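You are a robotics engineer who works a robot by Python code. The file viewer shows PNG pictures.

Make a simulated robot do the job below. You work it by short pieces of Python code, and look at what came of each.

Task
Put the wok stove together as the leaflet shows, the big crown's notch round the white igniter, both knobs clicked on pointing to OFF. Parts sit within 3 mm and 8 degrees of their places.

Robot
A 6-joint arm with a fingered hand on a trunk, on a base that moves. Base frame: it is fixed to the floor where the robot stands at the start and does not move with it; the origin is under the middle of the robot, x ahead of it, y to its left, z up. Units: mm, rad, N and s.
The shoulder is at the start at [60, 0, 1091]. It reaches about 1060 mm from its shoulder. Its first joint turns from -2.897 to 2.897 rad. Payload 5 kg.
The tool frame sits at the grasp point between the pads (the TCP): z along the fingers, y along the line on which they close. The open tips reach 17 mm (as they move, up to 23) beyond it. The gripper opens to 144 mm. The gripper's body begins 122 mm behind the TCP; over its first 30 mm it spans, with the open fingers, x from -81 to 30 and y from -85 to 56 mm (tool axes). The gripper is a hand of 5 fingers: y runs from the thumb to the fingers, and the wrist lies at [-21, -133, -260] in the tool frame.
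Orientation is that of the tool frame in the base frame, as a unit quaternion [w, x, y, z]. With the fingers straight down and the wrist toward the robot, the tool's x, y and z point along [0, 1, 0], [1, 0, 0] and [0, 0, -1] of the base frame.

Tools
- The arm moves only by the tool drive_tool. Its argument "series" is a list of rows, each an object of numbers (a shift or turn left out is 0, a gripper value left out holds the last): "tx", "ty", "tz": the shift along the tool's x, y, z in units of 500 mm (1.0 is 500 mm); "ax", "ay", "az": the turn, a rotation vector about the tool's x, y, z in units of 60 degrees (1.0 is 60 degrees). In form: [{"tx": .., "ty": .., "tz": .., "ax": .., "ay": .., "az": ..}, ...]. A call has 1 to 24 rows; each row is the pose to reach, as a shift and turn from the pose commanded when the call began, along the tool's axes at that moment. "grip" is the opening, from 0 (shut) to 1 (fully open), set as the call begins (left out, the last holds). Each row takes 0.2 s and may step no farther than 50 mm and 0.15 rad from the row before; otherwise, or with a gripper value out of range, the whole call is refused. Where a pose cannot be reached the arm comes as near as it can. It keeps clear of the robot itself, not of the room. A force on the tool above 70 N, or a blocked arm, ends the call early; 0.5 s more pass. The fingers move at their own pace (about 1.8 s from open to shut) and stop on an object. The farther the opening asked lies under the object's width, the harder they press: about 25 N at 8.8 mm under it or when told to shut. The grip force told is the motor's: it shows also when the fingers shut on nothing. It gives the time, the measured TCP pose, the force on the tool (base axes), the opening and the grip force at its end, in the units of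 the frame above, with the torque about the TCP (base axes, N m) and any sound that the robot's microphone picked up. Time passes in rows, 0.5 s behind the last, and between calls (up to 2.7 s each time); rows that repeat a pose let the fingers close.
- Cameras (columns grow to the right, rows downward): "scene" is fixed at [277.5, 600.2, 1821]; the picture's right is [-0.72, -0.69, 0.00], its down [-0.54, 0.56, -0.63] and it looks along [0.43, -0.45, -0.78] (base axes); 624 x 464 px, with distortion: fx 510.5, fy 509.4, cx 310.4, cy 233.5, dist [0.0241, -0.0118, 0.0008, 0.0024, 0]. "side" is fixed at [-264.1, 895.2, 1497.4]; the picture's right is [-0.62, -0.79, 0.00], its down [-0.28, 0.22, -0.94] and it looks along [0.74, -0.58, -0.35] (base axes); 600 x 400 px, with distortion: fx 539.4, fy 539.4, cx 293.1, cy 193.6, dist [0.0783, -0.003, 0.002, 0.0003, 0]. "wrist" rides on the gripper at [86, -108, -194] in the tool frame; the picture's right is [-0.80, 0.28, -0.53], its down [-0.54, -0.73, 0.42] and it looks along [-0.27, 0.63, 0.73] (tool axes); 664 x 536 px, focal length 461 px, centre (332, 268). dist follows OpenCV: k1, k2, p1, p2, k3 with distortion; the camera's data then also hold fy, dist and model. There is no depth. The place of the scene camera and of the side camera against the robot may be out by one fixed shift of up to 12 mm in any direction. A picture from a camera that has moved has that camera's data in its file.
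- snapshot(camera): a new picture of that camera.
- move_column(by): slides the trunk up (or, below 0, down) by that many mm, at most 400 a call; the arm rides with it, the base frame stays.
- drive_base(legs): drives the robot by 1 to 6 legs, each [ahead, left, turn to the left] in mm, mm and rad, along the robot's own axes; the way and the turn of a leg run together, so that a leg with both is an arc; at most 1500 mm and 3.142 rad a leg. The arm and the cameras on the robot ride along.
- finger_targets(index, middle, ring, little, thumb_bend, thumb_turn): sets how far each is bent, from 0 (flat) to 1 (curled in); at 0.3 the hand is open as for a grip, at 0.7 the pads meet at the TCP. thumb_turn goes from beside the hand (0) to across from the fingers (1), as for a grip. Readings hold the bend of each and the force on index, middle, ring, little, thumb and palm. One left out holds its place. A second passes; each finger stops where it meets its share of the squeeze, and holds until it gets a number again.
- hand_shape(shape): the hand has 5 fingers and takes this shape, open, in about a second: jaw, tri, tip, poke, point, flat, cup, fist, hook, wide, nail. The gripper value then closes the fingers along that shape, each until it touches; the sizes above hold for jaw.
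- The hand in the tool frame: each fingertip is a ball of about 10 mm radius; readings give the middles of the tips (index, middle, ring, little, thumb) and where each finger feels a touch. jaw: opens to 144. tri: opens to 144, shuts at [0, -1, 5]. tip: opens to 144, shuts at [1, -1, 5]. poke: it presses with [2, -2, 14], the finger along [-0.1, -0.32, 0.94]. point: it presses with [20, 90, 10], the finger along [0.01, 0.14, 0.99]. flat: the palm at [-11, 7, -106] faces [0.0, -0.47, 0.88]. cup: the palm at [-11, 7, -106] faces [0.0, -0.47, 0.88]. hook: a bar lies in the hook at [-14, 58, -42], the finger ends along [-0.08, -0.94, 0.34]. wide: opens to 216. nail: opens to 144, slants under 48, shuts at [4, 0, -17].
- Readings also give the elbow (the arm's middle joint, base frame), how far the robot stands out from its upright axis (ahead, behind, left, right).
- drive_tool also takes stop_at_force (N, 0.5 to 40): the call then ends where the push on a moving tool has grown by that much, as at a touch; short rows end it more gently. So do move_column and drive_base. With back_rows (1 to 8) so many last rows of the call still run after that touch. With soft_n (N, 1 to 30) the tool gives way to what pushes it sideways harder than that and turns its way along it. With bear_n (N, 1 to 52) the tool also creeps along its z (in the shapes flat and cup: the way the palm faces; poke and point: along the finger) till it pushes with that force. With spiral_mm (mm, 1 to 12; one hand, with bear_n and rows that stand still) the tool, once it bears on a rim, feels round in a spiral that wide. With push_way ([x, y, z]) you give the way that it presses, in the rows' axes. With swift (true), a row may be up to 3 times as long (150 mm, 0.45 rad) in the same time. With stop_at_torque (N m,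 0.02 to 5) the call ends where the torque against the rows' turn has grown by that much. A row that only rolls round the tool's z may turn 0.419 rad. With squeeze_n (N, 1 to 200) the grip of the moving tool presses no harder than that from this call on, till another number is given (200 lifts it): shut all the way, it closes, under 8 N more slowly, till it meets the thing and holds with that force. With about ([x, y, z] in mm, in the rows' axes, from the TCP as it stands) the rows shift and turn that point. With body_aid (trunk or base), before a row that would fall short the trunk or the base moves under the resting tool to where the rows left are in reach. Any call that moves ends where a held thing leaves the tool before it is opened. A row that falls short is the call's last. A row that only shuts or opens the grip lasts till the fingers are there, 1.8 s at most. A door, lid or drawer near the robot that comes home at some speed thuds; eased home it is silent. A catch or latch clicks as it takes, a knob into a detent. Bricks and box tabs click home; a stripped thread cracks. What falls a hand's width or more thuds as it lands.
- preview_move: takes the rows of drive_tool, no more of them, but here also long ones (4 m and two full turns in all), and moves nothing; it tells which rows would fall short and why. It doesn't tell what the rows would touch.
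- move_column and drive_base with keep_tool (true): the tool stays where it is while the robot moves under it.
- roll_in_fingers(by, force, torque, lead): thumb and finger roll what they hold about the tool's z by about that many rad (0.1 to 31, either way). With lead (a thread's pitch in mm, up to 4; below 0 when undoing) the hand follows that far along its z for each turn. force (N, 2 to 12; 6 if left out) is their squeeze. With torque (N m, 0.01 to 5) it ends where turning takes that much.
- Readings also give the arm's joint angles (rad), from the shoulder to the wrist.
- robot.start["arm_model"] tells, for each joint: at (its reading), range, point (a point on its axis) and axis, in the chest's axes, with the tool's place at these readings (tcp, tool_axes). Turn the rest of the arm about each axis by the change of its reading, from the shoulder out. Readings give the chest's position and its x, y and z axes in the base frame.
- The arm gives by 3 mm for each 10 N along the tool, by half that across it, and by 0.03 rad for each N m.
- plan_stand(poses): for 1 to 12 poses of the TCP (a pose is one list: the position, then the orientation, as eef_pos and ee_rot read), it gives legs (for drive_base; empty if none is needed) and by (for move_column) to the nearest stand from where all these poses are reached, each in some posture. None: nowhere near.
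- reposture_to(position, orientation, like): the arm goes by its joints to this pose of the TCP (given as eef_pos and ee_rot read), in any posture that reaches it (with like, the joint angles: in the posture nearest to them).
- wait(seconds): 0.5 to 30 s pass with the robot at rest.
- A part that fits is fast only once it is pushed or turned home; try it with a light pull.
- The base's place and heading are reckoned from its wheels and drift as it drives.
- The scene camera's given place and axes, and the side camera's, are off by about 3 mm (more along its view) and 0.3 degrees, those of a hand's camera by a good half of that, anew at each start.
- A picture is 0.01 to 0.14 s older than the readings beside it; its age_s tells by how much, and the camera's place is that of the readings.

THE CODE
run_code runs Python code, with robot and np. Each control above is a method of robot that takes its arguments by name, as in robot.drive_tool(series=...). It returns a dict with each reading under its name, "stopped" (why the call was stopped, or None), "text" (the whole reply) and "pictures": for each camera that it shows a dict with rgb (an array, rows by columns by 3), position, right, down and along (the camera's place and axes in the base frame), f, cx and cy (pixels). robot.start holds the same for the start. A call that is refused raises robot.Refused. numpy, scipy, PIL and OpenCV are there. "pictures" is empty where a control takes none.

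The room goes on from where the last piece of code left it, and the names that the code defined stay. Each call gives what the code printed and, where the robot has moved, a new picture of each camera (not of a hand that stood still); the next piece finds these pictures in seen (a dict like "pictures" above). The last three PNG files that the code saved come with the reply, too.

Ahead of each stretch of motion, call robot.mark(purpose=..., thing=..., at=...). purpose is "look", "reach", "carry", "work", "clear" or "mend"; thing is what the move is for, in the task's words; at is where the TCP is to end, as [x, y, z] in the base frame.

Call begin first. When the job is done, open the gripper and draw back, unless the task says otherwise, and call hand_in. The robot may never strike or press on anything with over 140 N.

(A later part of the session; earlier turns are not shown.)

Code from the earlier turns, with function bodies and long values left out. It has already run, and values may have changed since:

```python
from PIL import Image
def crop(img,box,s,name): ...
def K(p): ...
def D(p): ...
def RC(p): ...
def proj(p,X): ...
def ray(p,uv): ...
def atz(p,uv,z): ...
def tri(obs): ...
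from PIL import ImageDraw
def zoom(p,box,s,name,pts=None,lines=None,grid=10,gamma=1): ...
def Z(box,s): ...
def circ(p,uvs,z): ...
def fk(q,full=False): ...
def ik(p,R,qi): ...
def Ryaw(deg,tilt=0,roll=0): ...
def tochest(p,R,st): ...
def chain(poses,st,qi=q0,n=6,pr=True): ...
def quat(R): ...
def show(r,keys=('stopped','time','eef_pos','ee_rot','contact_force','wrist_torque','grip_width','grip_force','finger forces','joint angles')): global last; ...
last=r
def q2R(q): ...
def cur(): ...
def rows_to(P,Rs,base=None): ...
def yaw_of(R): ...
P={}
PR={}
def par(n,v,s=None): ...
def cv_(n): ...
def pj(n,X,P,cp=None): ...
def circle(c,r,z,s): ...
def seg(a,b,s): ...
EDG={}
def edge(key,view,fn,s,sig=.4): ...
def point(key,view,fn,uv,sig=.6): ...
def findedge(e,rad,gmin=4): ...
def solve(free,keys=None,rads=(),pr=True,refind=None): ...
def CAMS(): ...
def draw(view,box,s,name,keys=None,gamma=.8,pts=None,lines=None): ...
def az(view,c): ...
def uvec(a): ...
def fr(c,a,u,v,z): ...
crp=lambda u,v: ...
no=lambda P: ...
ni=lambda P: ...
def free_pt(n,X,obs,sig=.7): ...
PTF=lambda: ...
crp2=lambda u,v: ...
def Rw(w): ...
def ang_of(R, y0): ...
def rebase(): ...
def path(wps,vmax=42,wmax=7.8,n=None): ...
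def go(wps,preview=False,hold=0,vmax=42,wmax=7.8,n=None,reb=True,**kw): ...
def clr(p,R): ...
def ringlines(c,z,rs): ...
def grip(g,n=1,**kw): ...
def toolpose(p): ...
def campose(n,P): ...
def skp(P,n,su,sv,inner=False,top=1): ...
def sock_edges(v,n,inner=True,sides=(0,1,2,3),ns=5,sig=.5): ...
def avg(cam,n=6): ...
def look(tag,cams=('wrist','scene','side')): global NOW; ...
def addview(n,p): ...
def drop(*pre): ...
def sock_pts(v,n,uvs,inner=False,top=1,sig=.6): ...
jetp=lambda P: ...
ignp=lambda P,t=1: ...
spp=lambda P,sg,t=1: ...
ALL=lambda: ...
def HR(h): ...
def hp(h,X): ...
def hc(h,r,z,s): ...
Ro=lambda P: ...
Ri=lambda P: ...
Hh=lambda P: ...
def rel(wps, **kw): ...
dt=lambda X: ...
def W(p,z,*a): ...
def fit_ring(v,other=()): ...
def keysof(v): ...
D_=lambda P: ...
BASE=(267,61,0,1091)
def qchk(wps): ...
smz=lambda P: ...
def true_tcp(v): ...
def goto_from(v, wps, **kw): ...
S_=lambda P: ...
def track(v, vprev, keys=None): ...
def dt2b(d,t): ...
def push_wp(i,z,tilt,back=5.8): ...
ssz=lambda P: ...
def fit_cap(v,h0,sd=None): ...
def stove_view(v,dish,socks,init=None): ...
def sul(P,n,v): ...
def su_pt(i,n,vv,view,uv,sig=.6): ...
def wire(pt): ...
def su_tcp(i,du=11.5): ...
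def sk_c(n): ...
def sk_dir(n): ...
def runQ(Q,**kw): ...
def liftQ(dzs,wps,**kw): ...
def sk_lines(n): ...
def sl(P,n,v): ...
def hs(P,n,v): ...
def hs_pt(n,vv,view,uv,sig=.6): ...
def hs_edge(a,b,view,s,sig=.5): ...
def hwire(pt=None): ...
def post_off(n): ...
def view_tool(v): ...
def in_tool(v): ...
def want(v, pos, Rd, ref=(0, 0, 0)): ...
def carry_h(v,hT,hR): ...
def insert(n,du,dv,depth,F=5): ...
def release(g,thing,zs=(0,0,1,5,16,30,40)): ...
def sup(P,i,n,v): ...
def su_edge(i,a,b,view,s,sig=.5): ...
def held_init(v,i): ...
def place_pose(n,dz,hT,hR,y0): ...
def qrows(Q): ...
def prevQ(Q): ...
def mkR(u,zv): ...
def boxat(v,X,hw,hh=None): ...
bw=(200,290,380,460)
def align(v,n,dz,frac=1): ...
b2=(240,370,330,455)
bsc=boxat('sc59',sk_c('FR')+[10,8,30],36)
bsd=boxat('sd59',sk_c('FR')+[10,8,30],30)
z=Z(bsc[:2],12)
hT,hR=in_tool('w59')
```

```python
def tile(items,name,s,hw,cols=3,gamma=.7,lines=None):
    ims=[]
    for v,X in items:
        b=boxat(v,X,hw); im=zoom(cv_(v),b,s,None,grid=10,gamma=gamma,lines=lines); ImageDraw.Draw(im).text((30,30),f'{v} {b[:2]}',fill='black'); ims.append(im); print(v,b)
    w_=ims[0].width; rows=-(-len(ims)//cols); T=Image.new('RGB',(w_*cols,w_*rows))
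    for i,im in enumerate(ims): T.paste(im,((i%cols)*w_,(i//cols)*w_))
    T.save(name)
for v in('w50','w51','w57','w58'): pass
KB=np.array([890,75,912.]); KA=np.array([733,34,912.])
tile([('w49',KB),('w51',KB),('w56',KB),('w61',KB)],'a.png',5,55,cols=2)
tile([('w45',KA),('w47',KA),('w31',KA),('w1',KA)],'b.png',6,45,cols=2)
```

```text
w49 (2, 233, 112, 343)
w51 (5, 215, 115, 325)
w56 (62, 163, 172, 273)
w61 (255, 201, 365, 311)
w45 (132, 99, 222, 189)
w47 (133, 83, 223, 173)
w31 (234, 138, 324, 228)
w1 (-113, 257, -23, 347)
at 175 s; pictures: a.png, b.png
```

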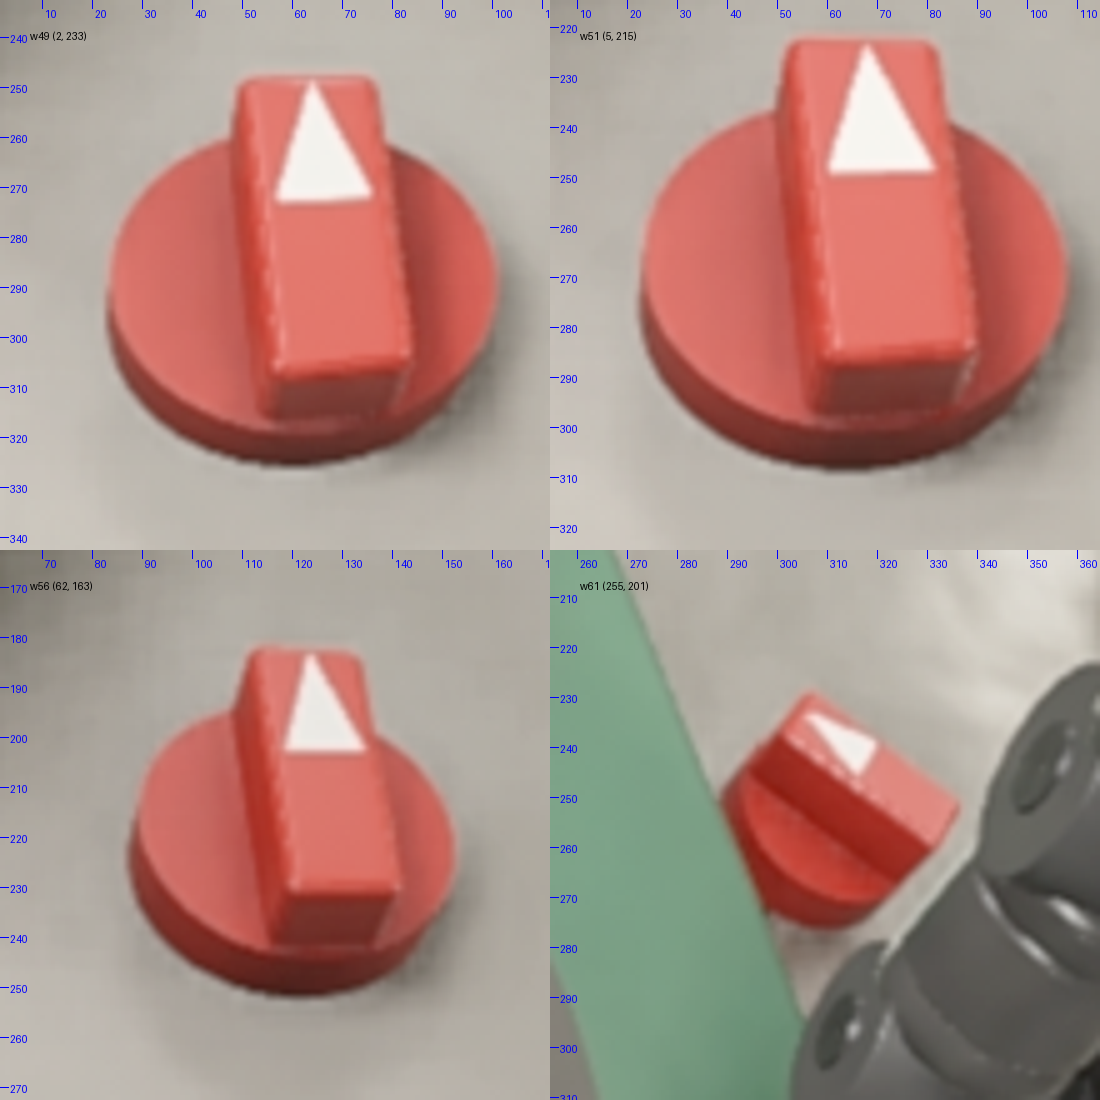

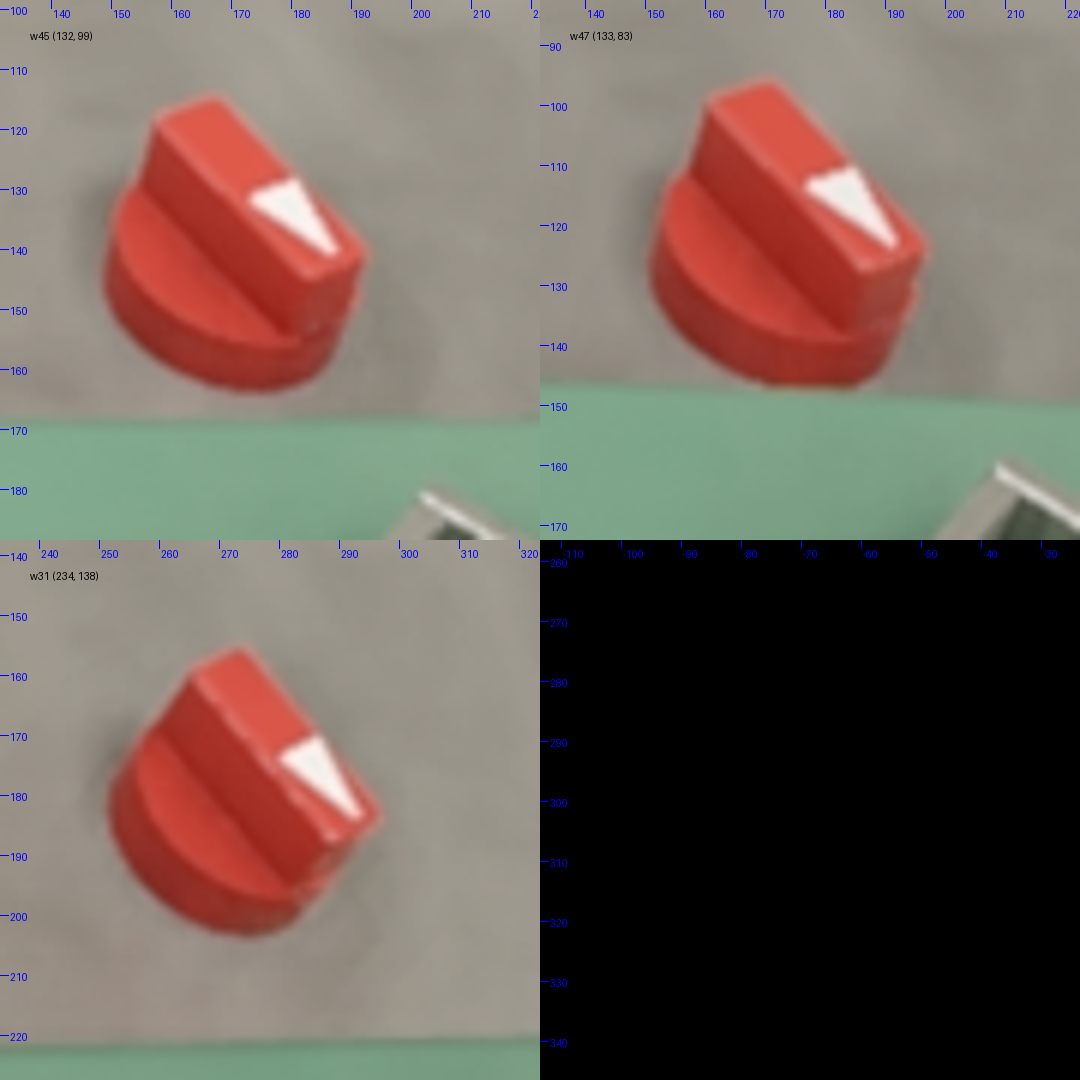

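```python
par('knD',[21,11,19.5,6.7,28,18,3,5.],[3,3,3,2,5,3,4,2])
par('knA',[735,25,127.],20); par('knB',[890,72,48.],20)
def kl(P,n,v=0):
    Rk,hd,bl,bw_,H_,ta,tb,tw=P['knD']
    return np.array(dict(apex=(ta,0,H_),tbase=(tb,v*tw,H_),ft=(bl,v*bw_,H_),bt=(-bl,v*bw_,H_),fl=(bl,v*bw_,hd),blo=(-bl,v*bw_,hd))[n])
def kcirc(P,zf,s):
    a=np.radians(np.atleast_1d(s)); Rk,hd=P['knD'][:2]; return np.c_[Rk*np.cos(a),Rk*np.sin(a),np.full(len(a),zf*hd)]
def kpose(P,k): return P['h'] if k=='h' else np.r_[P['kn'+k][:2],P['tz'],0,0,P['kn'+k][2]]
def kpre(k): return 'h_' if k=='h' else 'kn'+k+'_'
def kn_pt(k,n,vv,view,uv,sig=.5): point(f'{kpre(k)}{n}{vv}{view}',view,lambda P:hp(kpose(P,k),kl(P,n,vv))[0],uv,sig)
def kn_circ(k,zf,view,s,sig=.4): edge(f'{kpre(k)}c{zf}{view}',view,lambda P,s:hp(kpose(P,k),kcirc(P,zf,s)),s,sig)
def kn_edge(k,a,b,view,s,sig=.4): edge(f'{kpre(k)}e{a}{b}{view}',view,lambda P,s:seg(hp(kpose(P,k),kl(P,*a))[0],hp(kpose(P,k),kl(P,*b))[0],s),s,sig)
def kwire(k):
    h=kpose(P,k); f=lambda *a:hp(h,kl(P,*a))[0]; L=[hp(h,kcirc(P,zf,np.arange(0,361,10))) for zf in(0,1)]
    L.append(np.array([f('apex'),f('tbase',1),f('tbase',-1),f('apex')]))
    L.append(np.array([f('ft',1),f('ft',-1),f('bt',-1),f('bt',1),f('ft',1)])); L.append(np.array([f('fl',1),f('fl',-1),f('blo',-1),f('blo',1),f('fl',1)]))
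    for vv in(1,-1): L+=[np.array([f('ft',vv),f('fl',vv)]),np.array([f('bt',vv),f('blo',vv)])]
    return L
def kaz(k,view):
    h=kpose(P,k); c=campose(view,P)[1]-h[:3]; return np.degrees(np.arctan2(c[1],c[0]))-h[5]
def tri3(k,view,z,a,l,r_): kn_pt(k,'apex',0,view,z(*a),.7); kn_pt(k,'tbase',1,view,z(*l)); kn_pt(k,'tbase',-1,view,z(*r_))
def Zt(b,s,ox,oy): return lambda x,y:Z(b,s)(x-ox,y-oy)
tri3('B','w49',Zt((2,233),5,0,0),(312,78),(275,202),(374,196))
tri3('B','w51',Zt((5,215),5,550,0),(867,42),(827,174),(937,171))
tri3('B','w56',Zt((62,163),5,0,550),(310,651),(283,751),(367,751))
tri3('B','w61',Zt((255,201),5,550,550),(803,711),(858,776),(879,742))
tri3('A','w45',Zt((132,99),6,0,0),(340,257),(298,177),(246,199))
tri3('A','w47',Zt((133,83),6,540,0),(900,250),(855,164),(802,186))
tri3('A','w31',Zt((234,138),6,0,540),(363,823),(319,735),(277,757))
solve(['knA','knB','knD'],keys=['kn'])
z=Zt((62,163),5,0,550); kn_pt('B','bt',1,'w56',z(286,893),1); kn_pt('B','bt',-1,'w56',z(402,889),1); kn_pt('B','blo',1,'w56',z(268,945),1); kn_pt('B','blo',-1,'w56',z(378,943),1)
z=Zt((132,99),6,0,0); kn_pt('A','bt',-1,'w45',z(153,118),1); kn_pt('A','bt',1,'w45',z(218,92),1); kn_pt('A','ft',1,'w45',z(371,253),1); kn_pt('A','ft',-1,'w45',z(309,280),1); kn_pt('A','blo',-1,'w45',z(139,185),1); kn_pt('A','fl',-1,'w45',z(292,340),1)
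solve(['knA','knB','knD'],keys=['kn'])
for k,vs in(('B',('w49','w51','w56')),('A',('w45','w31'))):
    for v in vs: kn_circ(k,0,v,kaz(k,v)+np.linspace(-80,80,13))
solve(['knA','knB','knD'],keys=['kn'],rads=(5,3,2))
for v in ('w49','w51','w56'): kn_circ('B',1,v,np.r_[np.linspace(45,130,7),np.linspace(-130,-45,7),np.linspace(160,200,3)])
for v in ('w45','w31'): kn_circ('A',1,v,np.linspace(-130,-40,7))
P['w51_t'][:]=P['w49_t']
solve(['knA','knB','knD','w51_t','w47_t','w61_t'],keys=['kn'],rads=(3,1.5))
tile([('w49',KB),('w51',KB),('w56',KB),('w45',KA)],'a.png',5,55,cols=2,lines=kwire('A')+kwire('B'))
```

```text
knA [738.6   29.73 127.35] +- [1.48 1.94 1.98]
knB [891.66  72.18  49.79] +- [1.54 1.82 0.79]
knD [21.   11.   19.5   6.7  28.32 18.    3.12  4.77] +- [3.   3.   3.   2.   0.35 2.37 2.37 0.1 ]
{'knB_apex0w51': 1.77, 'knB_tbase1w51': 1.94, 'knB_tbase-1w51': 2.15, 'knB_tbase1w56': 0.88, 'knB_tbase1w61': 0.68, 'knB_tbase-1w61': 0.9, 'knA_tbase-1w45': 0.79, 'knA_apex0w47': 1.54, 'knA_tbase1w47': 2.04, 'knA_tbase-1w47': 1.23, 'knA_apex0w31': 0.91, 'knA_tbase-1w31': 0.77}
knA [737.93  30.91 127.06] +- [0.32 0.48 1.21]
knB [892.43  73.15  49.37] +- [0.29 0.29 0.56]
knD [21.   12.87 17.62  6.51 28.2  16.8   1.87  4.78] +- [3.   0.77 0.36 0.26 0.34 0.43 0.37 0.1 ]
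{'knB_apex0w51': 1.82, 'knB_tbase1w51': 2.0, 'knB_tbase-1w51': 2.29, 'knB_tbase1w56': 0.81, 'knB_tbase1w61': 0.73, 'knB_tbase-1w61': 0.99, 'knA_tbase-1w45': 0.68, 'knA_apex0w47': 1.73, 'knA_tbase1w47': 2.21, 'knA_tbase-1w47': 1.41}
knA [738.    31.2  126.99] +- [0.12 0.16 1.17]
knB [892.38  73.22  49.25] +- [0.11 0.08 0.54]
knD [18.58 13.09 17.7   6.5  28.4  16.72  1.78  4.78] +- [0.09 0.71 0.31 0.26 0.23 0.28 0.16 0.1 ]
{'knB_c0w51': 1.62, 'knB_apex0w51': 1.75, 'knB_tbase1w51': 1.96, 'knB_tbase-1w51': 2.28, 'knB_tbase1w56': 0.84, 'knB_tbase1w61': 0.73, 'knB_tbase-1w61': 0.99, 'knA_apex0w47': 1.78, 'knA_tbase1w47': 2.24, 'knA_tbase-1w47': 1.45, 'knB_bt1w56': 1.31}
knA [737.87  30.83 126.79] +- [0.11 0.13 1.11]
knB [892.54  73.16  49.82] +- [0.07 0.05 0.53]
knD [18.84 11.   17.39  6.44 27.63 16.63  1.8   4.83] +- [0.04 0.14 0.3  0.27 0.23 0.23 0.14 0.1 ]
{'knB_bt1w56': 1.37}
w49 (2, 233, 112, 343)
w51 (5, 212, 115, 322)
w56 (62, 163, 172, 273)
w45 (122, 89, 232, 199)
at 175 s; pictures: a.png
```

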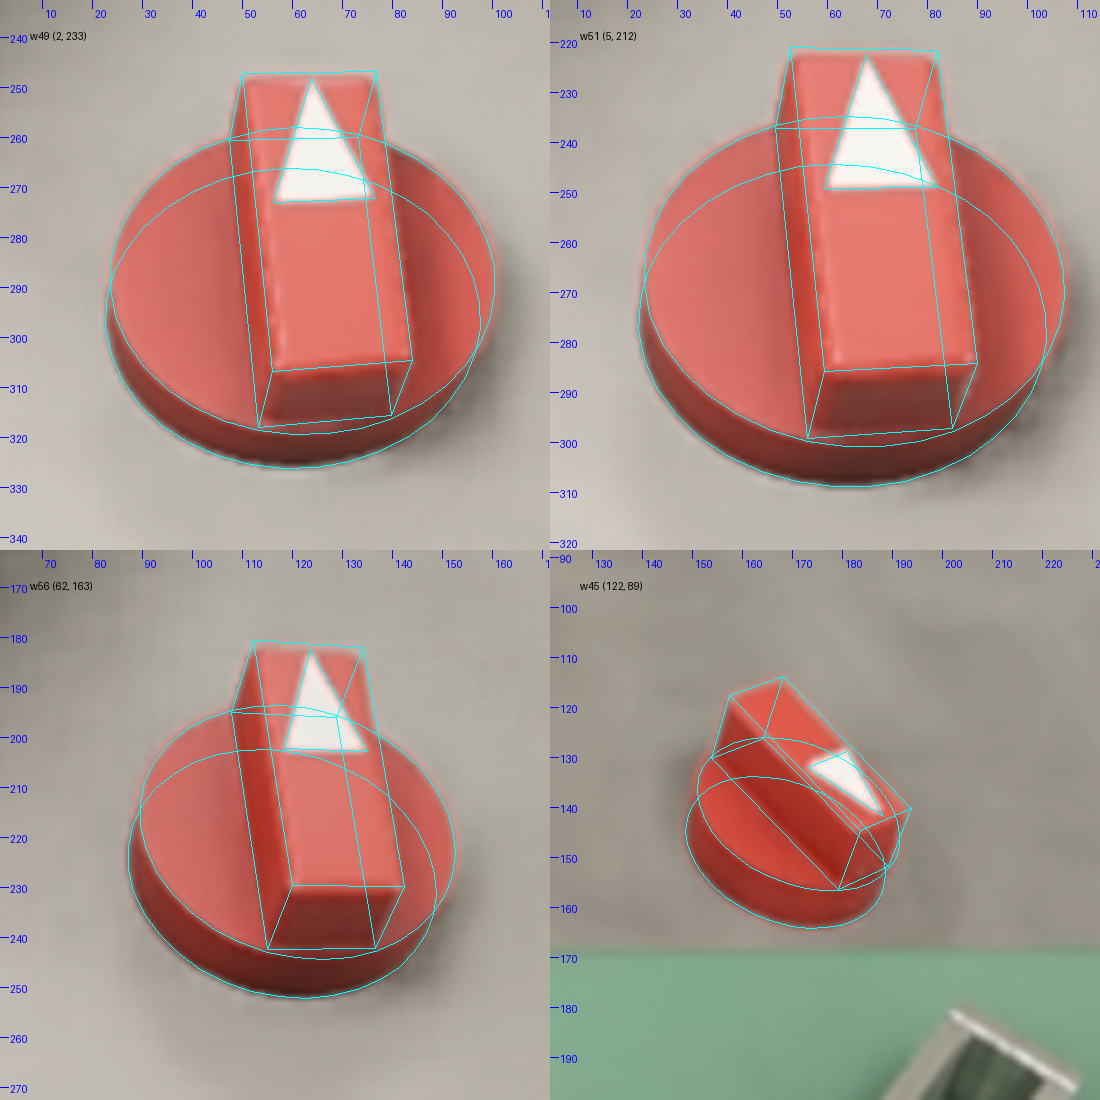

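```python
def tl(v,X): T,R=view_tool(v); return np.atleast_2d(X)@R.T+T
ims=[]
for v,b in(('w44',(275,385,315,435)),('w58',(275,385,315,435)),('w56',(268,400,308,450)),('w41',(268,400,308,450))):
    ims.append(zoom(cv_(v),b,11,None,grid=10,gamma=.55))
T=Image.new('RGB',(880,1100))
for i,im in enumerate(ims): T.paste(im,((i%2)*440,(i//2)*550))
T.save('a.png')
for X in ([5,-17,18.5],[-5,-17,18.5],[5,-21,18.5],[5,-21,14],[0,-14,4.3]): print(X,pj('w44',tl('w44',X),P))
def ylines(v):
    L=[tl(v,[[0,y,-120],[0,y,30]]) for y in range(-80,81,20)]+[tl(v,[[0,-80,z_],[0,80,z_]]) for z_ in range(-120,31,20)]
    return L
zoom(cv_('sd52'),(200,110,275,185),13,'b.png',lines=ylines('w52'),gamma=.7)
zoom(cv_('sd55'),(200,95,275,170),13,'c.png',lines=ylines('w55'),gamma=.7)
```

```text
[5, -17, 18.5] [[283.28 406.61]]
[-5, -17, 18.5] [[299.66 415.73]]
[5, -21, 18.5] [[280.46 414.04]]
[5, -21, 14] [[284.64 412.26]]
[0, -14, 4.3] [[307.42 399.68]]
at 175 s; pictures: a.png, b.png, c.png
```

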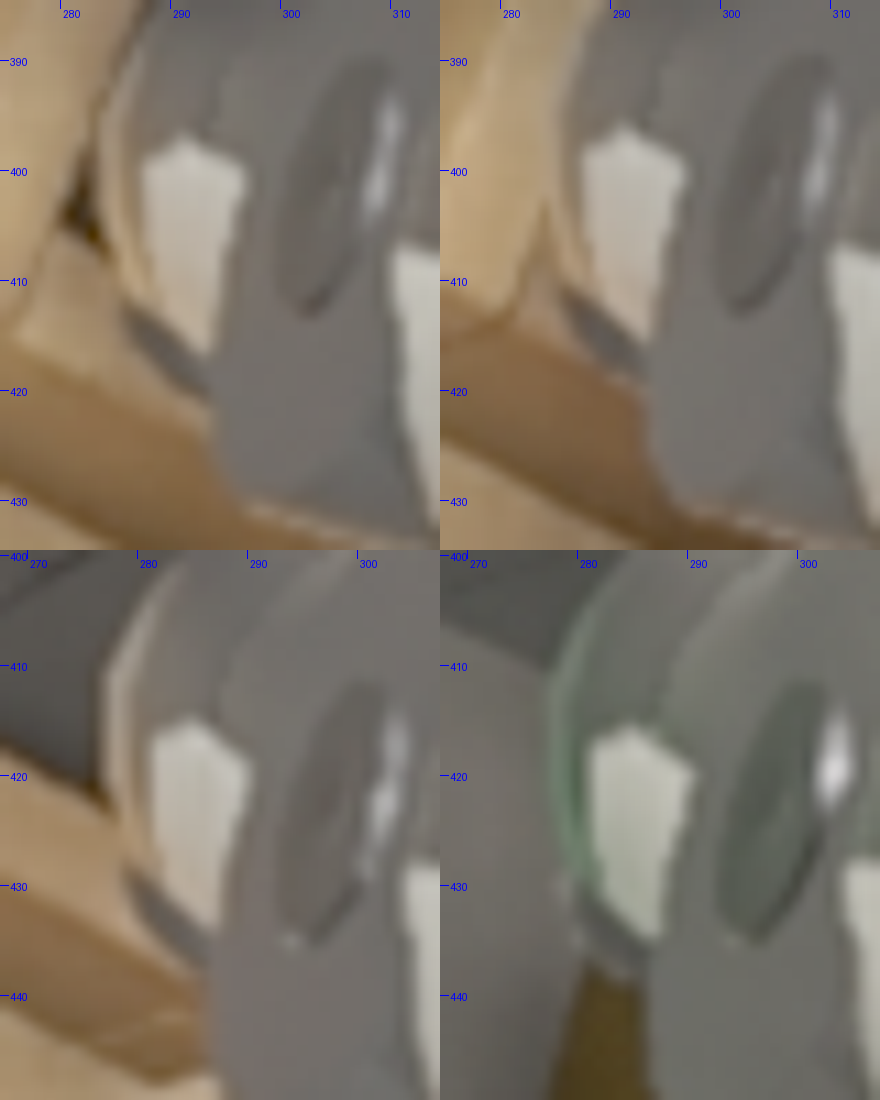

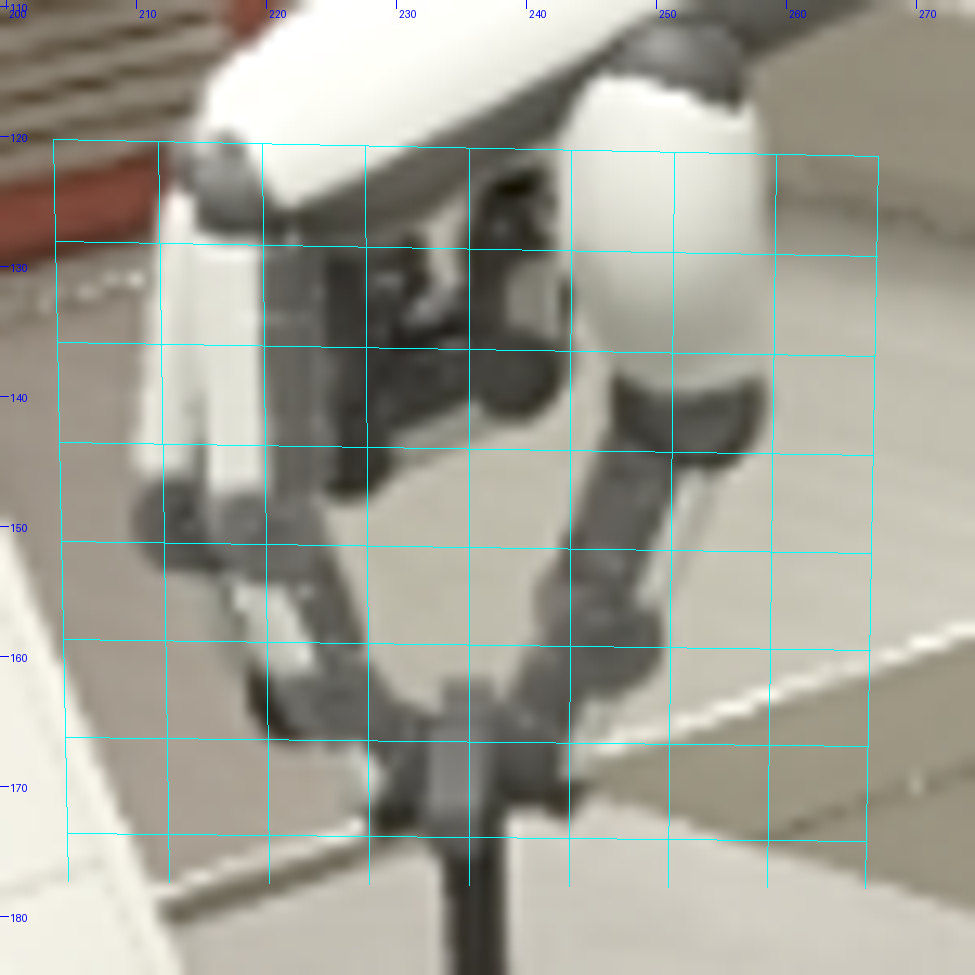

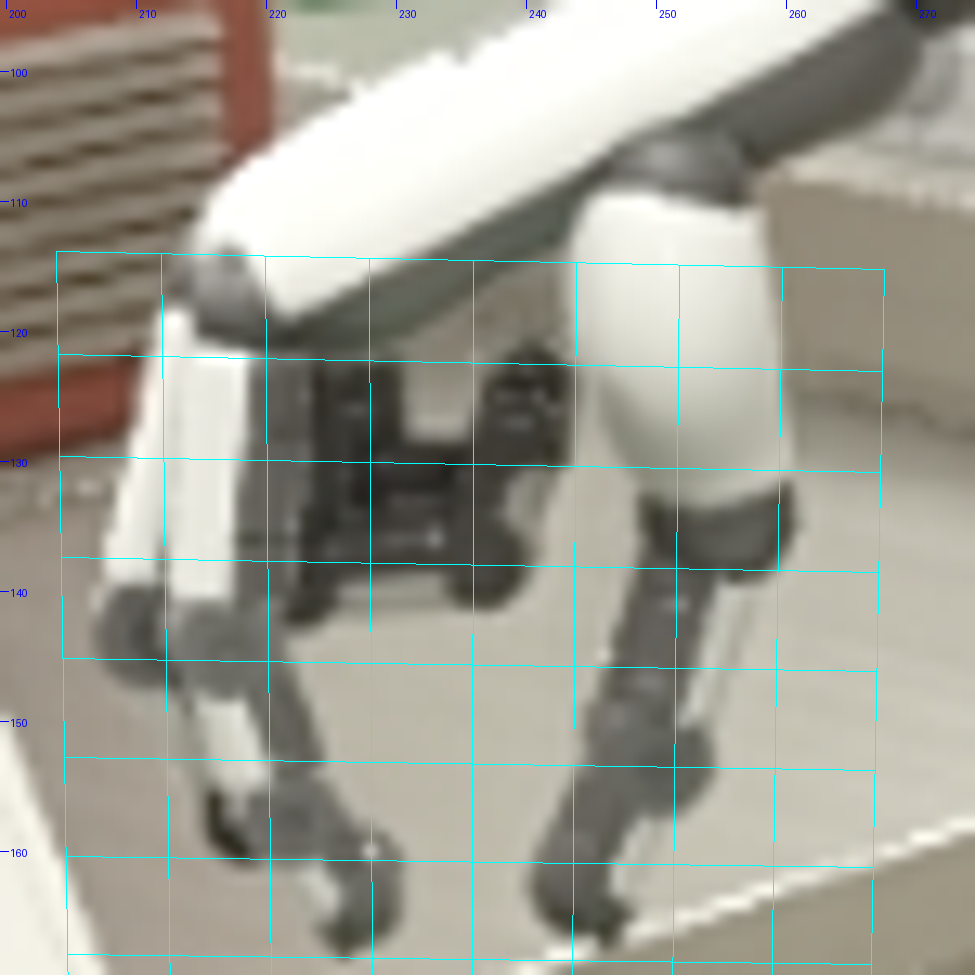

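```python
SL=spp(P,1,1); SR=spp(P,-1,1); print(SL,SR,P['st_z'],P['tz'])
kB=P['knB']; kA=P['knA']; yB=kB[2]-90; yA=kA[2]-90; yP=float(P['st_a'][0])-90; zg=float(P['tz'][0] if np.ndim(P['tz']) else P['tz'])+28.3
c=cur()[0]
def qlist(Q,step=1):
    q=np.array(last['joint angles'])
    for i,ww in enumerate(Q):
        q2,e=ik(*tochest(ww[:3],Rw(ww),BASE),q)
        if i%step==0: print(ww[:4].round(0),q2.round(2),round(e,1),np.abs(q2-q).max().round(2))
        q=q2
wps=[(c[0],c[1],1072,-33),(835,100,1050,-37),(kB[0],kB[1],965,yB),(kB[0],kB[1],zg,yB),(kB[0],kB[1],975,yB),(760,75,1030,-60),(670,170,1035,-75),(SL[0],SL[1],1020,yP),(SL[0],SL[1],999,yP),(SL[0],SL[1],1035,yP),(680,150,1040,-40),(730,50,1010,20),(kA[0],kA[1],965,yA),(kA[0],kA[1],zg,yA),(kA[0],kA[1],975,yA),(700,100,1030,-20),(SR[0],SR[1],1020,yP),(SR[0],SR[1],999,yP)]
rebase(); Q=path(wps); qlist(Q)
```

```text
[656.74 261.64 980.86] [671.31 182.66 980.86] [970.51] [900.45]
[ 749.  167. 1053.  -33.] [-0.49 -0.28  0.    2.27 -1.01  1.07  1.18] 0.0 0.11
[ 761.  157. 1070.  -34.] [-0.45 -0.25  0.    2.2  -0.99  1.12  1.07] 0.0 0.11
[ 793.  130. 1063.  -35.] [-0.36 -0.18  0.    2.15 -0.97  1.05  1.05] 0.0 0.1
[ 826.  106. 1054.  -37.] [-0.28 -0.1   0.    2.09 -0.95  0.99  1.04] 0.0 0.08
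[ 857.   89. 1033.  -38.] [-0.22  0.    0.    2.04 -0.96  0.93  1.08] 0.0 0.1
[ 881.   78. 1001.  -40.] [-0.19  0.1   0.    2.01 -0.99  0.86  1.16] 0.0 0.1
[893.  73. 962. -40.] [-0.18  0.18  0.    2.02 -1.04  0.79  1.28] 0.0 0.12
[893.  73. 938. -40.] [-0.18  0.22  0.    2.04 -1.08  0.74  1.36] 0.0 0.08
[892.  73. 980. -40.] [-0.18  0.16  0.    2.   -1.01  0.82  1.22] 0.0 0.14
[ 859.   73. 1005.  -45.] [-0.21  0.06  0.    2.05 -1.02  0.94  1.23] 0.0 0.12
[ 820.   74. 1018.  -51.] [-0.26 -0.03  0.    2.11 -1.05  1.07  1.29] 0.0 0.13
[ 779.   75. 1027.  -57.] [-0.3  -0.11  0.    2.18 -1.08  1.2   1.35] 0.0 0.13
[ 739.   82. 1032.  -63.] [-0.37 -0.18  0.    2.23 -1.1   1.34  1.43] 0.0 0.14
[ 707.  108. 1034.  -68.] [-0.48 -0.2   0.    2.24 -1.11  1.49  1.51] 0.0 0.15
[ 682.  142. 1035.  -72.] [-0.6  -0.18  0.    2.23 -1.12  1.63  1.59] 0.0 0.13
[ 668.  181. 1035.  -76.] [-0.7  -0.13  0.    2.17 -1.11  1.73  1.67] 0.0 0.11
[ 661.  222. 1032.  -78.] [-0.79 -0.05  0.    2.1  -1.09  1.8   1.74] 0.0 0.08
[ 657.  262. 1021.  -80.] [-0.85  0.05  0.    2.02 -1.07  1.84  1.8 ] 0.0 0.09
[ 657.  262. 1019.  -80.] [-0.85  0.05  0.    2.03 -1.07  1.83  1.81] 0.0 0.0
[ 659.  247. 1038.  -75.] [-0.84 -0.03  0.    2.06 -1.1   1.82  1.72] 0.0 0.09
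[ 664.  223. 1039.  -67.] [-0.81 -0.11  0.    2.15 -1.12  1.71  1.64] 0.0 0.11
[ 668.  200. 1039.  -59.] [-0.76 -0.2   0.    2.23 -1.12  1.59  1.55] 0.0 0.12
[ 673.  178. 1040.  -51.] [-0.7  -0.29  0.    2.31 -1.11  1.47  1.45] 0.0 0.13
[ 678.  158. 1040.  -44.] [-0.63 -0.38  0.    2.37 -1.09  1.33  1.33] 0.0 0.14
[ 683.  141. 1040.  -36.] [-0.54 -0.45  0.    2.43 -1.04  1.18  1.19] 0.0 0.15
[ 689.  126. 1039.  -28.] [-0.43 -0.5   0.    2.46 -0.95  1.02  1.02] 0.0 0.17
[ 696.  112. 1037.  -20.] [-0.31 -0.53  0.    2.49 -0.81  0.86  0.79] 0.0 0.22
[ 703.   98. 1034.  -13.] [-0.18 -0.54  0.    2.5  -0.61  0.71  0.5 ] 0.0 0.3
[ 711.   85. 1029.   -5.] [-0.06 -0.52  0.    2.5  -0.32  0.61  0.1 ] 0.0 0.39
[ 718.   74. 1024.    3.] [ 0.06 -0.48  0.    2.49 -0.    0.57 -0.36] 0.0 0.47
[ 724.   62. 1018.   11.] [ 0.16 -0.42  0.    2.47  0.27  0.61 -0.81] 0.0 0.45
[ 729.   52. 1011.   19.] [ 0.25 -0.35  0.    2.43  0.45  0.69 -1.19] 0.0 0.38
[ 733.   42. 1002.   26.] [ 0.32 -0.28  0.    2.4   0.54  0.78 -1.49] 0.0 0.3
[737.  34. 984.  34.] [ 0.37 -0.18  0.    2.36  0.6   0.86 -1.75] 0.0 0.26
[738.  31. 944.  37.] [ 0.38 -0.08  0.    2.38  0.71  0.82 -1.92] 0.0 0.17
[738.  31. 956.  37.] [ 0.38 -0.11  0.    2.37  0.67  0.84 -1.88] 0.0 0.04
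[735.  35. 993.  33.] [ 0.36 -0.21  0.    2.36  0.57  0.87 -1.71] 0.0 0.17
[ 730.   44. 1007.   26.] [ 0.31 -0.3   0.    2.4   0.52  0.78 -1.46] 0.0 0.25
[ 725.   53. 1015.   18.] [ 0.24 -0.38  0.    2.44  0.42  0.69 -1.16] 0.0 0.3
[ 719.   63. 1020.   10.] [ 0.16 -0.44  0.    2.47  0.25  0.61 -0.78] 0.0 0.37
[ 714.   72. 1024.    2.] [ 0.06 -0.49  0.    2.5  -0.02  0.58 -0.34] 0.0 0.44
[ 709.   82. 1027.   -5.] [-0.05 -0.53  0.    2.51 -0.33  0.61  0.11] 0.0 0.45
[ 704.   91. 1029.  -13.] [-0.16 -0.53  0.    2.51 -0.6   0.7   0.49] 0.0 0.39
[ 699.  101. 1030.  -21.] [-0.27 -0.52  0.    2.5  -0.8   0.82  0.79] 0.0 0.3
[ 695.  112. 1030.  -29.] [-0.38 -0.49  0.    2.48 -0.94  0.96  1.01] 0.0 0.22
[ 691.  122. 1030.  -36.] [-0.47 -0.44  0.    2.44 -1.02  1.11  1.18] 0.0 0.17
[ 688.  133. 1029.  -44.] [-0.54 -0.38  0.    2.4  -1.07  1.25  1.32] 0.0 0.14
[ 684.  144. 1029.  -52.] [-0.59 -0.31  0.    2.35 -1.1   1.37  1.43] 0.0 0.13
[ 680.  155. 1028.  -60.] [-0.64 -0.25  0.    2.3  -1.11  1.49  1.52] 0.0 0.12
[ 677.  166. 1027.  -68.] [-0.67 -0.18  0.    2.24 -1.11  1.59  1.61] 0.0 0.11
[ 673.  177. 1024.  -75.] [-0.69 -0.11  0.    2.18 -1.1   1.69  1.69] 0.0 0.09
[ 671.  183. 1014.  -80.] [-0.69 -0.07  0.    2.17 -1.08  1.71  1.75] 0.0 0.07
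[671. 183. 999. -80.] [-0.69 -0.05  0.    2.19 -1.06  1.66  1.79] 0.0 0.04
at 175 s; pictures: none, as the robot has not moved
```

```python
def pv(wps):
    r=robot.preview_move(series=rows_to(np.array([w[:3] for w in wps],float),[Rw(np.r_[w,0,0][:6]) for w in wps])); print(r['text'].split('fingertips')[0])
rebase()
pv([(c[0],c[1],1072,-33),(835,100,1050,-37),(kB[0],kB[1],965,yB),(kB[0],kB[1],zg,yB),(kB[0],kB[1],975,yB),(760,75,1030,-60),(670,170,1035,-75),(SL[0],SL[1],1020,yP),(SL[0],SL[1],997,yP),(SL[0],SL[1],1035,yP),(690,130,1035,-55),(750,60,1020,-20),(765,40,1000,5),(755,32,985,22),(kA[0],kA[1],965,yA),(kA[0],kA[1],zg,yA),(kA[0],kA[1],975,yA-3),(750,35,1000,10),(735,65,1020,-20),(690,130,1030,-55),(SR[0],SR[1],1020,yP),(SR[0],SR[1],997,yP)])
pv([(c[0],c[1],1072,-33),(670,170,1035,-75),(SL[0],SL[1],1035,yP),(690,130,1035,-110),(kA[0],kA[1],965,yA-180),(kA[0],kA[1],zg,yA-180),(kA[0],kA[1],975,yA-180),(720,70,1020,-180),(700,110,1030,-220),(SR[0],SR[1],1020,yP-180),(SR[0],SR[1],997,yP-180)])
pv([(c[0],c[1],1072,-33),(670,170,1035,-75),(SL[0],SL[1],1035,yP),(690,130,1035,-55),(720,70,1020,-20),(730,50,1005,5),(735,35,985,22),(kA[0],kA[1],965,yA)])
```

```text
every row is in reach

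would fall short: row 9, 10 (row 9: joint 6 at its end (1 is at the shoulder); short by 2.0 mm and 0.262 rad; another posture of the arm reaches the last pose; with body_aid the robot looks for a place from which the rows are in reach)

every row is in reach
at 175 s; pictures: scene, wrist, side
```

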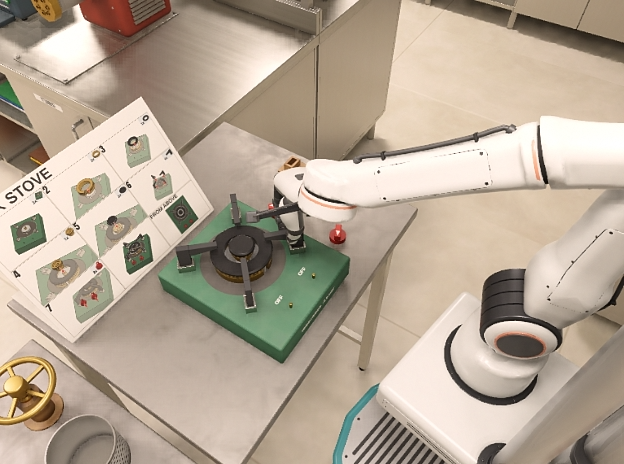

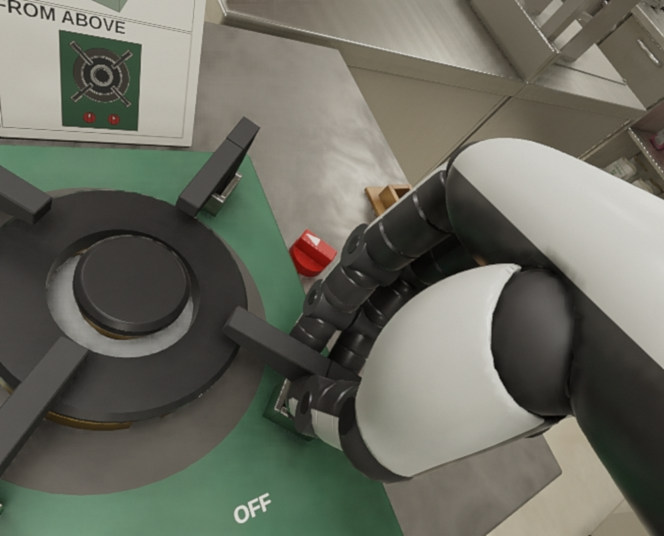

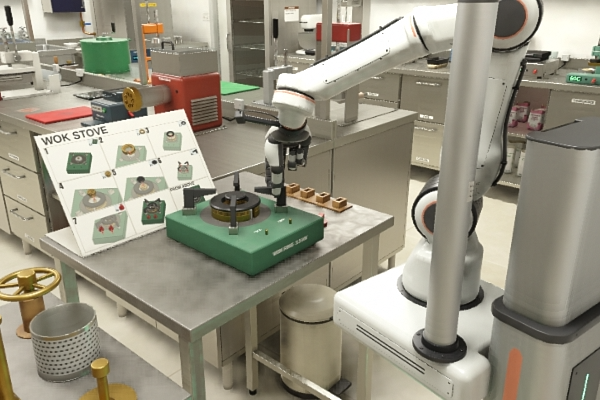

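```python
r=release(0.18,'pan support 4')
look(62)
if not r['stopped'] and r['grip_width']>20:
    robot.mark(purpose='reach',thing='first knob',at=[float(kB[0]),float(kB[1]),zg])
    wps=[(828,108,1056,-37,-.5,1.5),(kB[0]-4,kB[1]+1,990,yB),(kB[0],kB[1],956,yB)]
    rebase(); Q=path(wps,vmax=38); qrows(Q)
    r=runQ(Q)
    look(63)
    zoom(cv_('w63'),(200,300,380,470),6,'a.png',lines=kwire('B'),grid=10,gamma=.6)
zoom(cv_('w62'),(160,300,400,500),4,'b.png',gamma=.55)
```

```text
stopped: None | time: 177.8 | eef_pos: [748.9, 165.3, 1072.6] | ee_rot: [-0.003, 0.88, 0.475, 0.033] | contact_force: [-0.7, 0.3, -0.5] | wrist_torque: [0.0, -0.02, -0.03] | grip_width: 27.3 | grip_force: 0.1 | finger forces: [0.0, 0.1, 0.0, 0.0, 0.0, 0.0] | joint angles: [-0.482, -0.325, 0.0, 2.267, -1.002, 1.075, 1.155]
    ["joints allow a turn about the tool's z of: [3.142, -0.524]"]
   err [ 0.3 -1.6  0.9] [-0.16  0.31 -0.05]
w62 [ 749.85  165.75 1073.2 ] [-33.17  -1.58   3.55] 1
max step 0.09 min q5 0.78 max err 0.0 end [-0.18  0.19  0.    2.02 -1.05  0.78  1.3 ]
stopped: None | time: 179.9 | eef_pos: [893.5, 74.5, 954.5] | ee_rot: [-0.002, 0.907, 0.42, -0.002] | contact_force: [0.8, 0.5, 0.6] | wrist_torque: [0.02, -0.02, 0.03] | grip_width: 27.4 | grip_force: 0.0 | finger forces: [0.0, 0.0, 0.0, 0.1, 0.0, 0.0] | joint angles: [-0.176, 0.194, 0.0, 2.019, -1.037, 0.775, 1.283]
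    ["joints allow a turn about the tool's z of: [3.142, -0.349]"]
   err [ 0.96  1.34 -1.5 ] [ 0.11  0.3  -0.13]
w63 [893.    73.57 953.48] [-40.27   0.48   0.01] 1
at 180 s; pictures: scene, wrist, side, a.png, b.png
```

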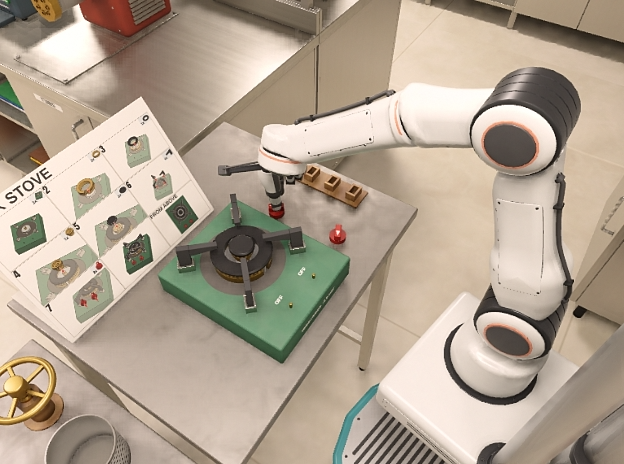

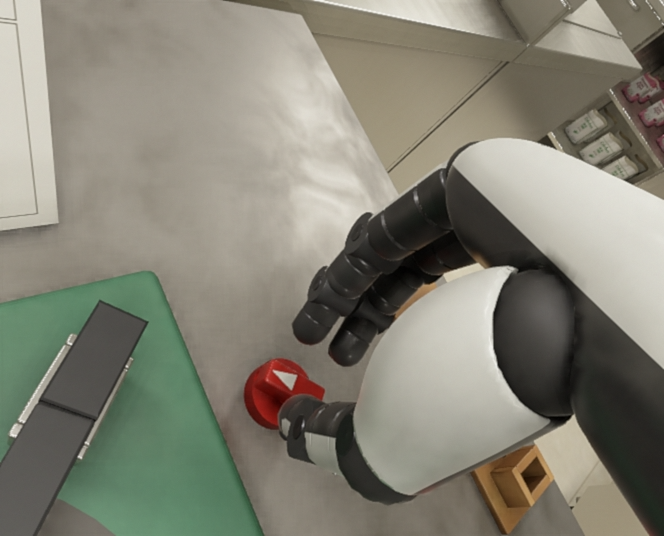

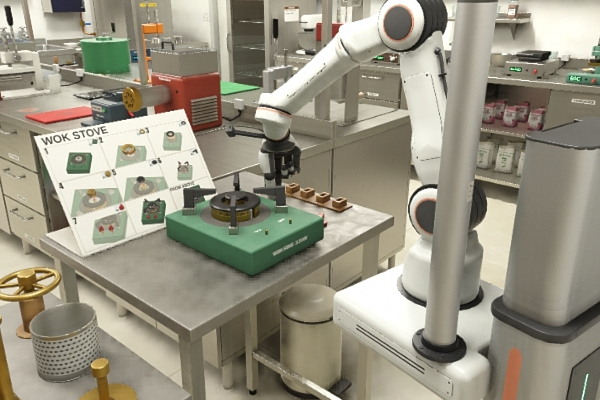

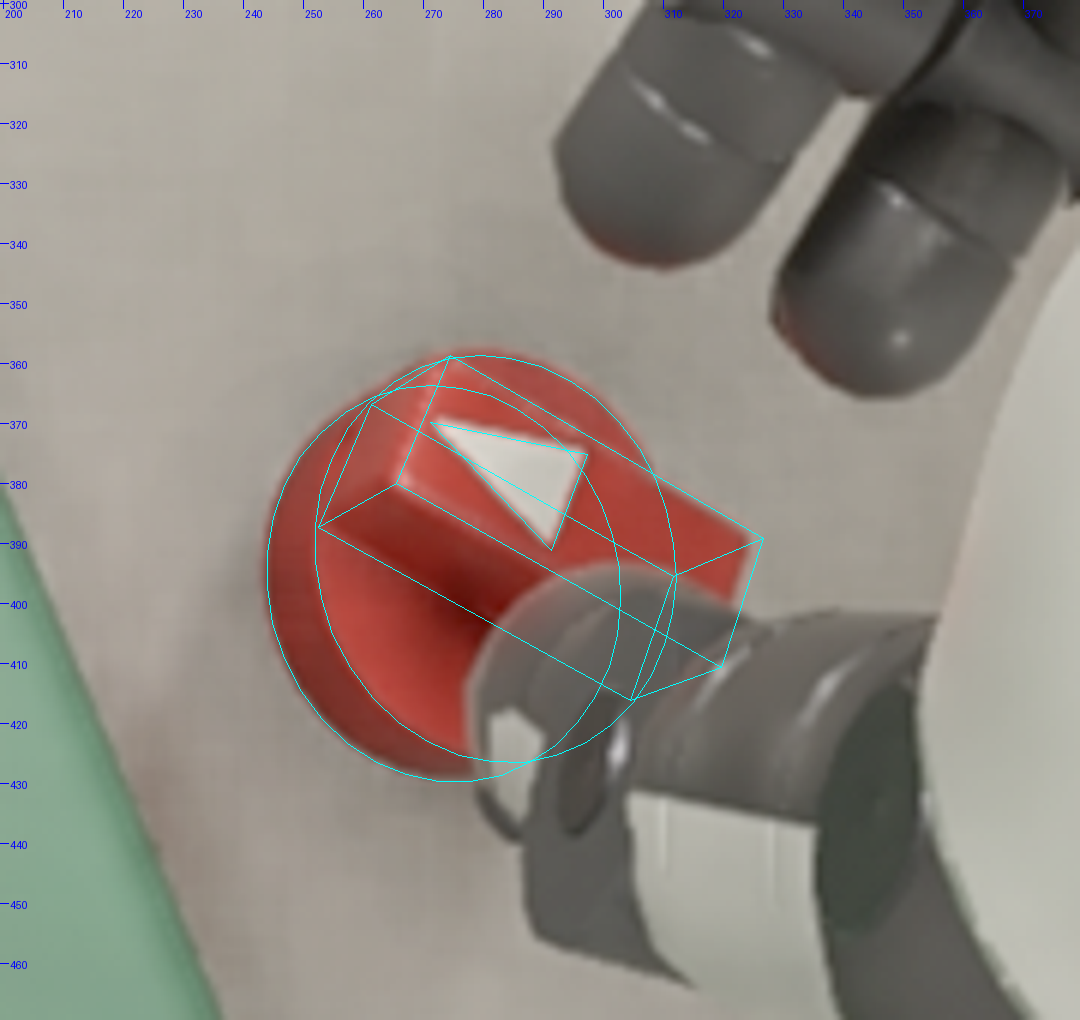

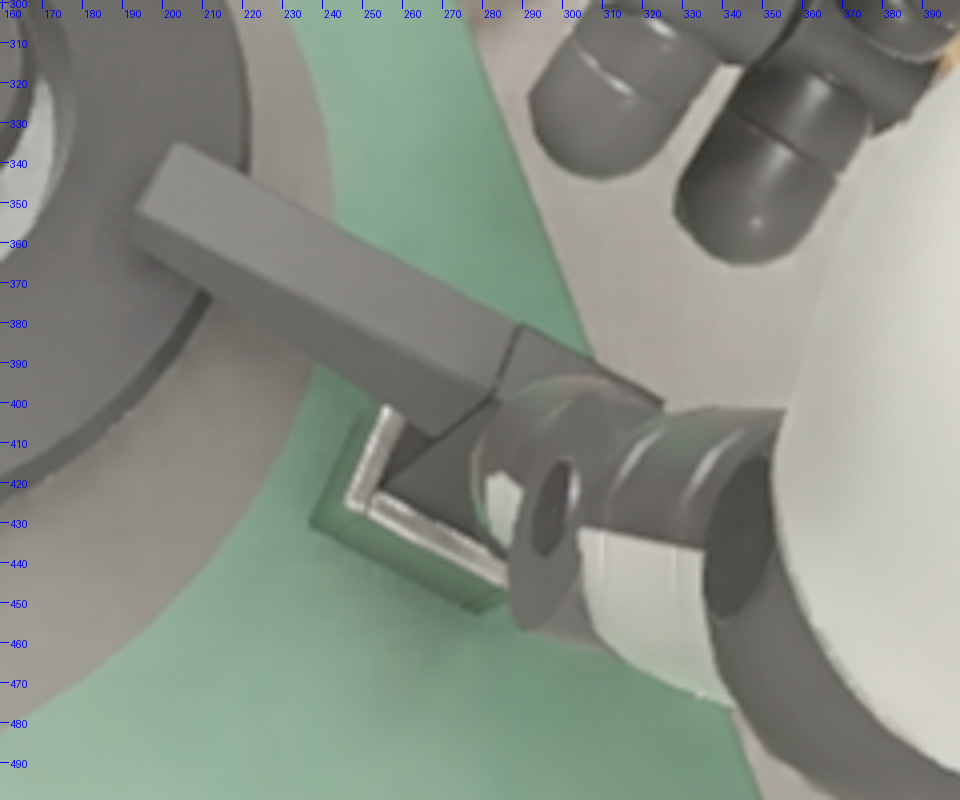

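```python
z=Z((200,300),6)
tri3('B','w63',z,(430,419),(550,546),(586,452))
kn_circ('B',0,'w63',kaz('B','w63')+np.linspace(-75,75,13)); kn_circ('B',1,'w63',np.linspace(-125,-30,7))
solve(['w63_t','w63_r'],keys=keysof('w63'),rads=(2,1.2)); print(true_tcp('w63'),P['w63_t'])
draw('w63',(0,260,280,536),3.6,'a.png',keys=[],lines=sk_lines('BR')+kwire('B'),gamma=.6)
print([k for k in EDG if k.startswith('st_')][:30], [k for k in P if not k.startswith('w')])
```

```text
{}
[892.69  73.14 952.87] [-0.31 -0.43 -0.61]
['st_dishsc0', 'st_hubsc0', 'st_dishsd0', 'st_hubsd0', 'st_dishw7', 'st_dishw6', 'st_hubw7', 'st_dishsc7', 'st_dishsd7', 'st_dishw17', 'st_dishw22', 'st_dishw23', 'st_dishw24', 'st_dishw31', 'st_dishw26', 'st_dishw32', 'st_dishw33', 'st_dishw37', 'st_dishw38', 'st_dishw45', 'st_dishw46', 'st_dishw52', 'st_dishw53', 'st_dishw59', 'st_dishw60'] ['scene_r', 'scene_t', 'side_r', 'side_t', 'tz', 'cr', 'cr_a', 'crD', 'notch', 'pt_lf', 'pt_pl1', 'pt_pl2', 'pt_tc', 'pt_pl3', 'c2', 'c2_a', 'st', 'st_a', 'st_z', 'hub', 'dish', 'box', 'sk', 'ski', 'sk_a', 'jet', 'ign', 'spn', 'h', 'rg', 'rgD', 'sm', 'smD', 'cp', 'cpD', 'r2', 'cs', 'smH', 'cpT', 'ss', 'suD', 'su1', 'su2', 'su3', 'su4', 'k_rg', 'k_cr', 'k_cp', 'suL', 'lean', 'knD', 'knA', 'knB']
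at 180 s; pictures: a.png
```

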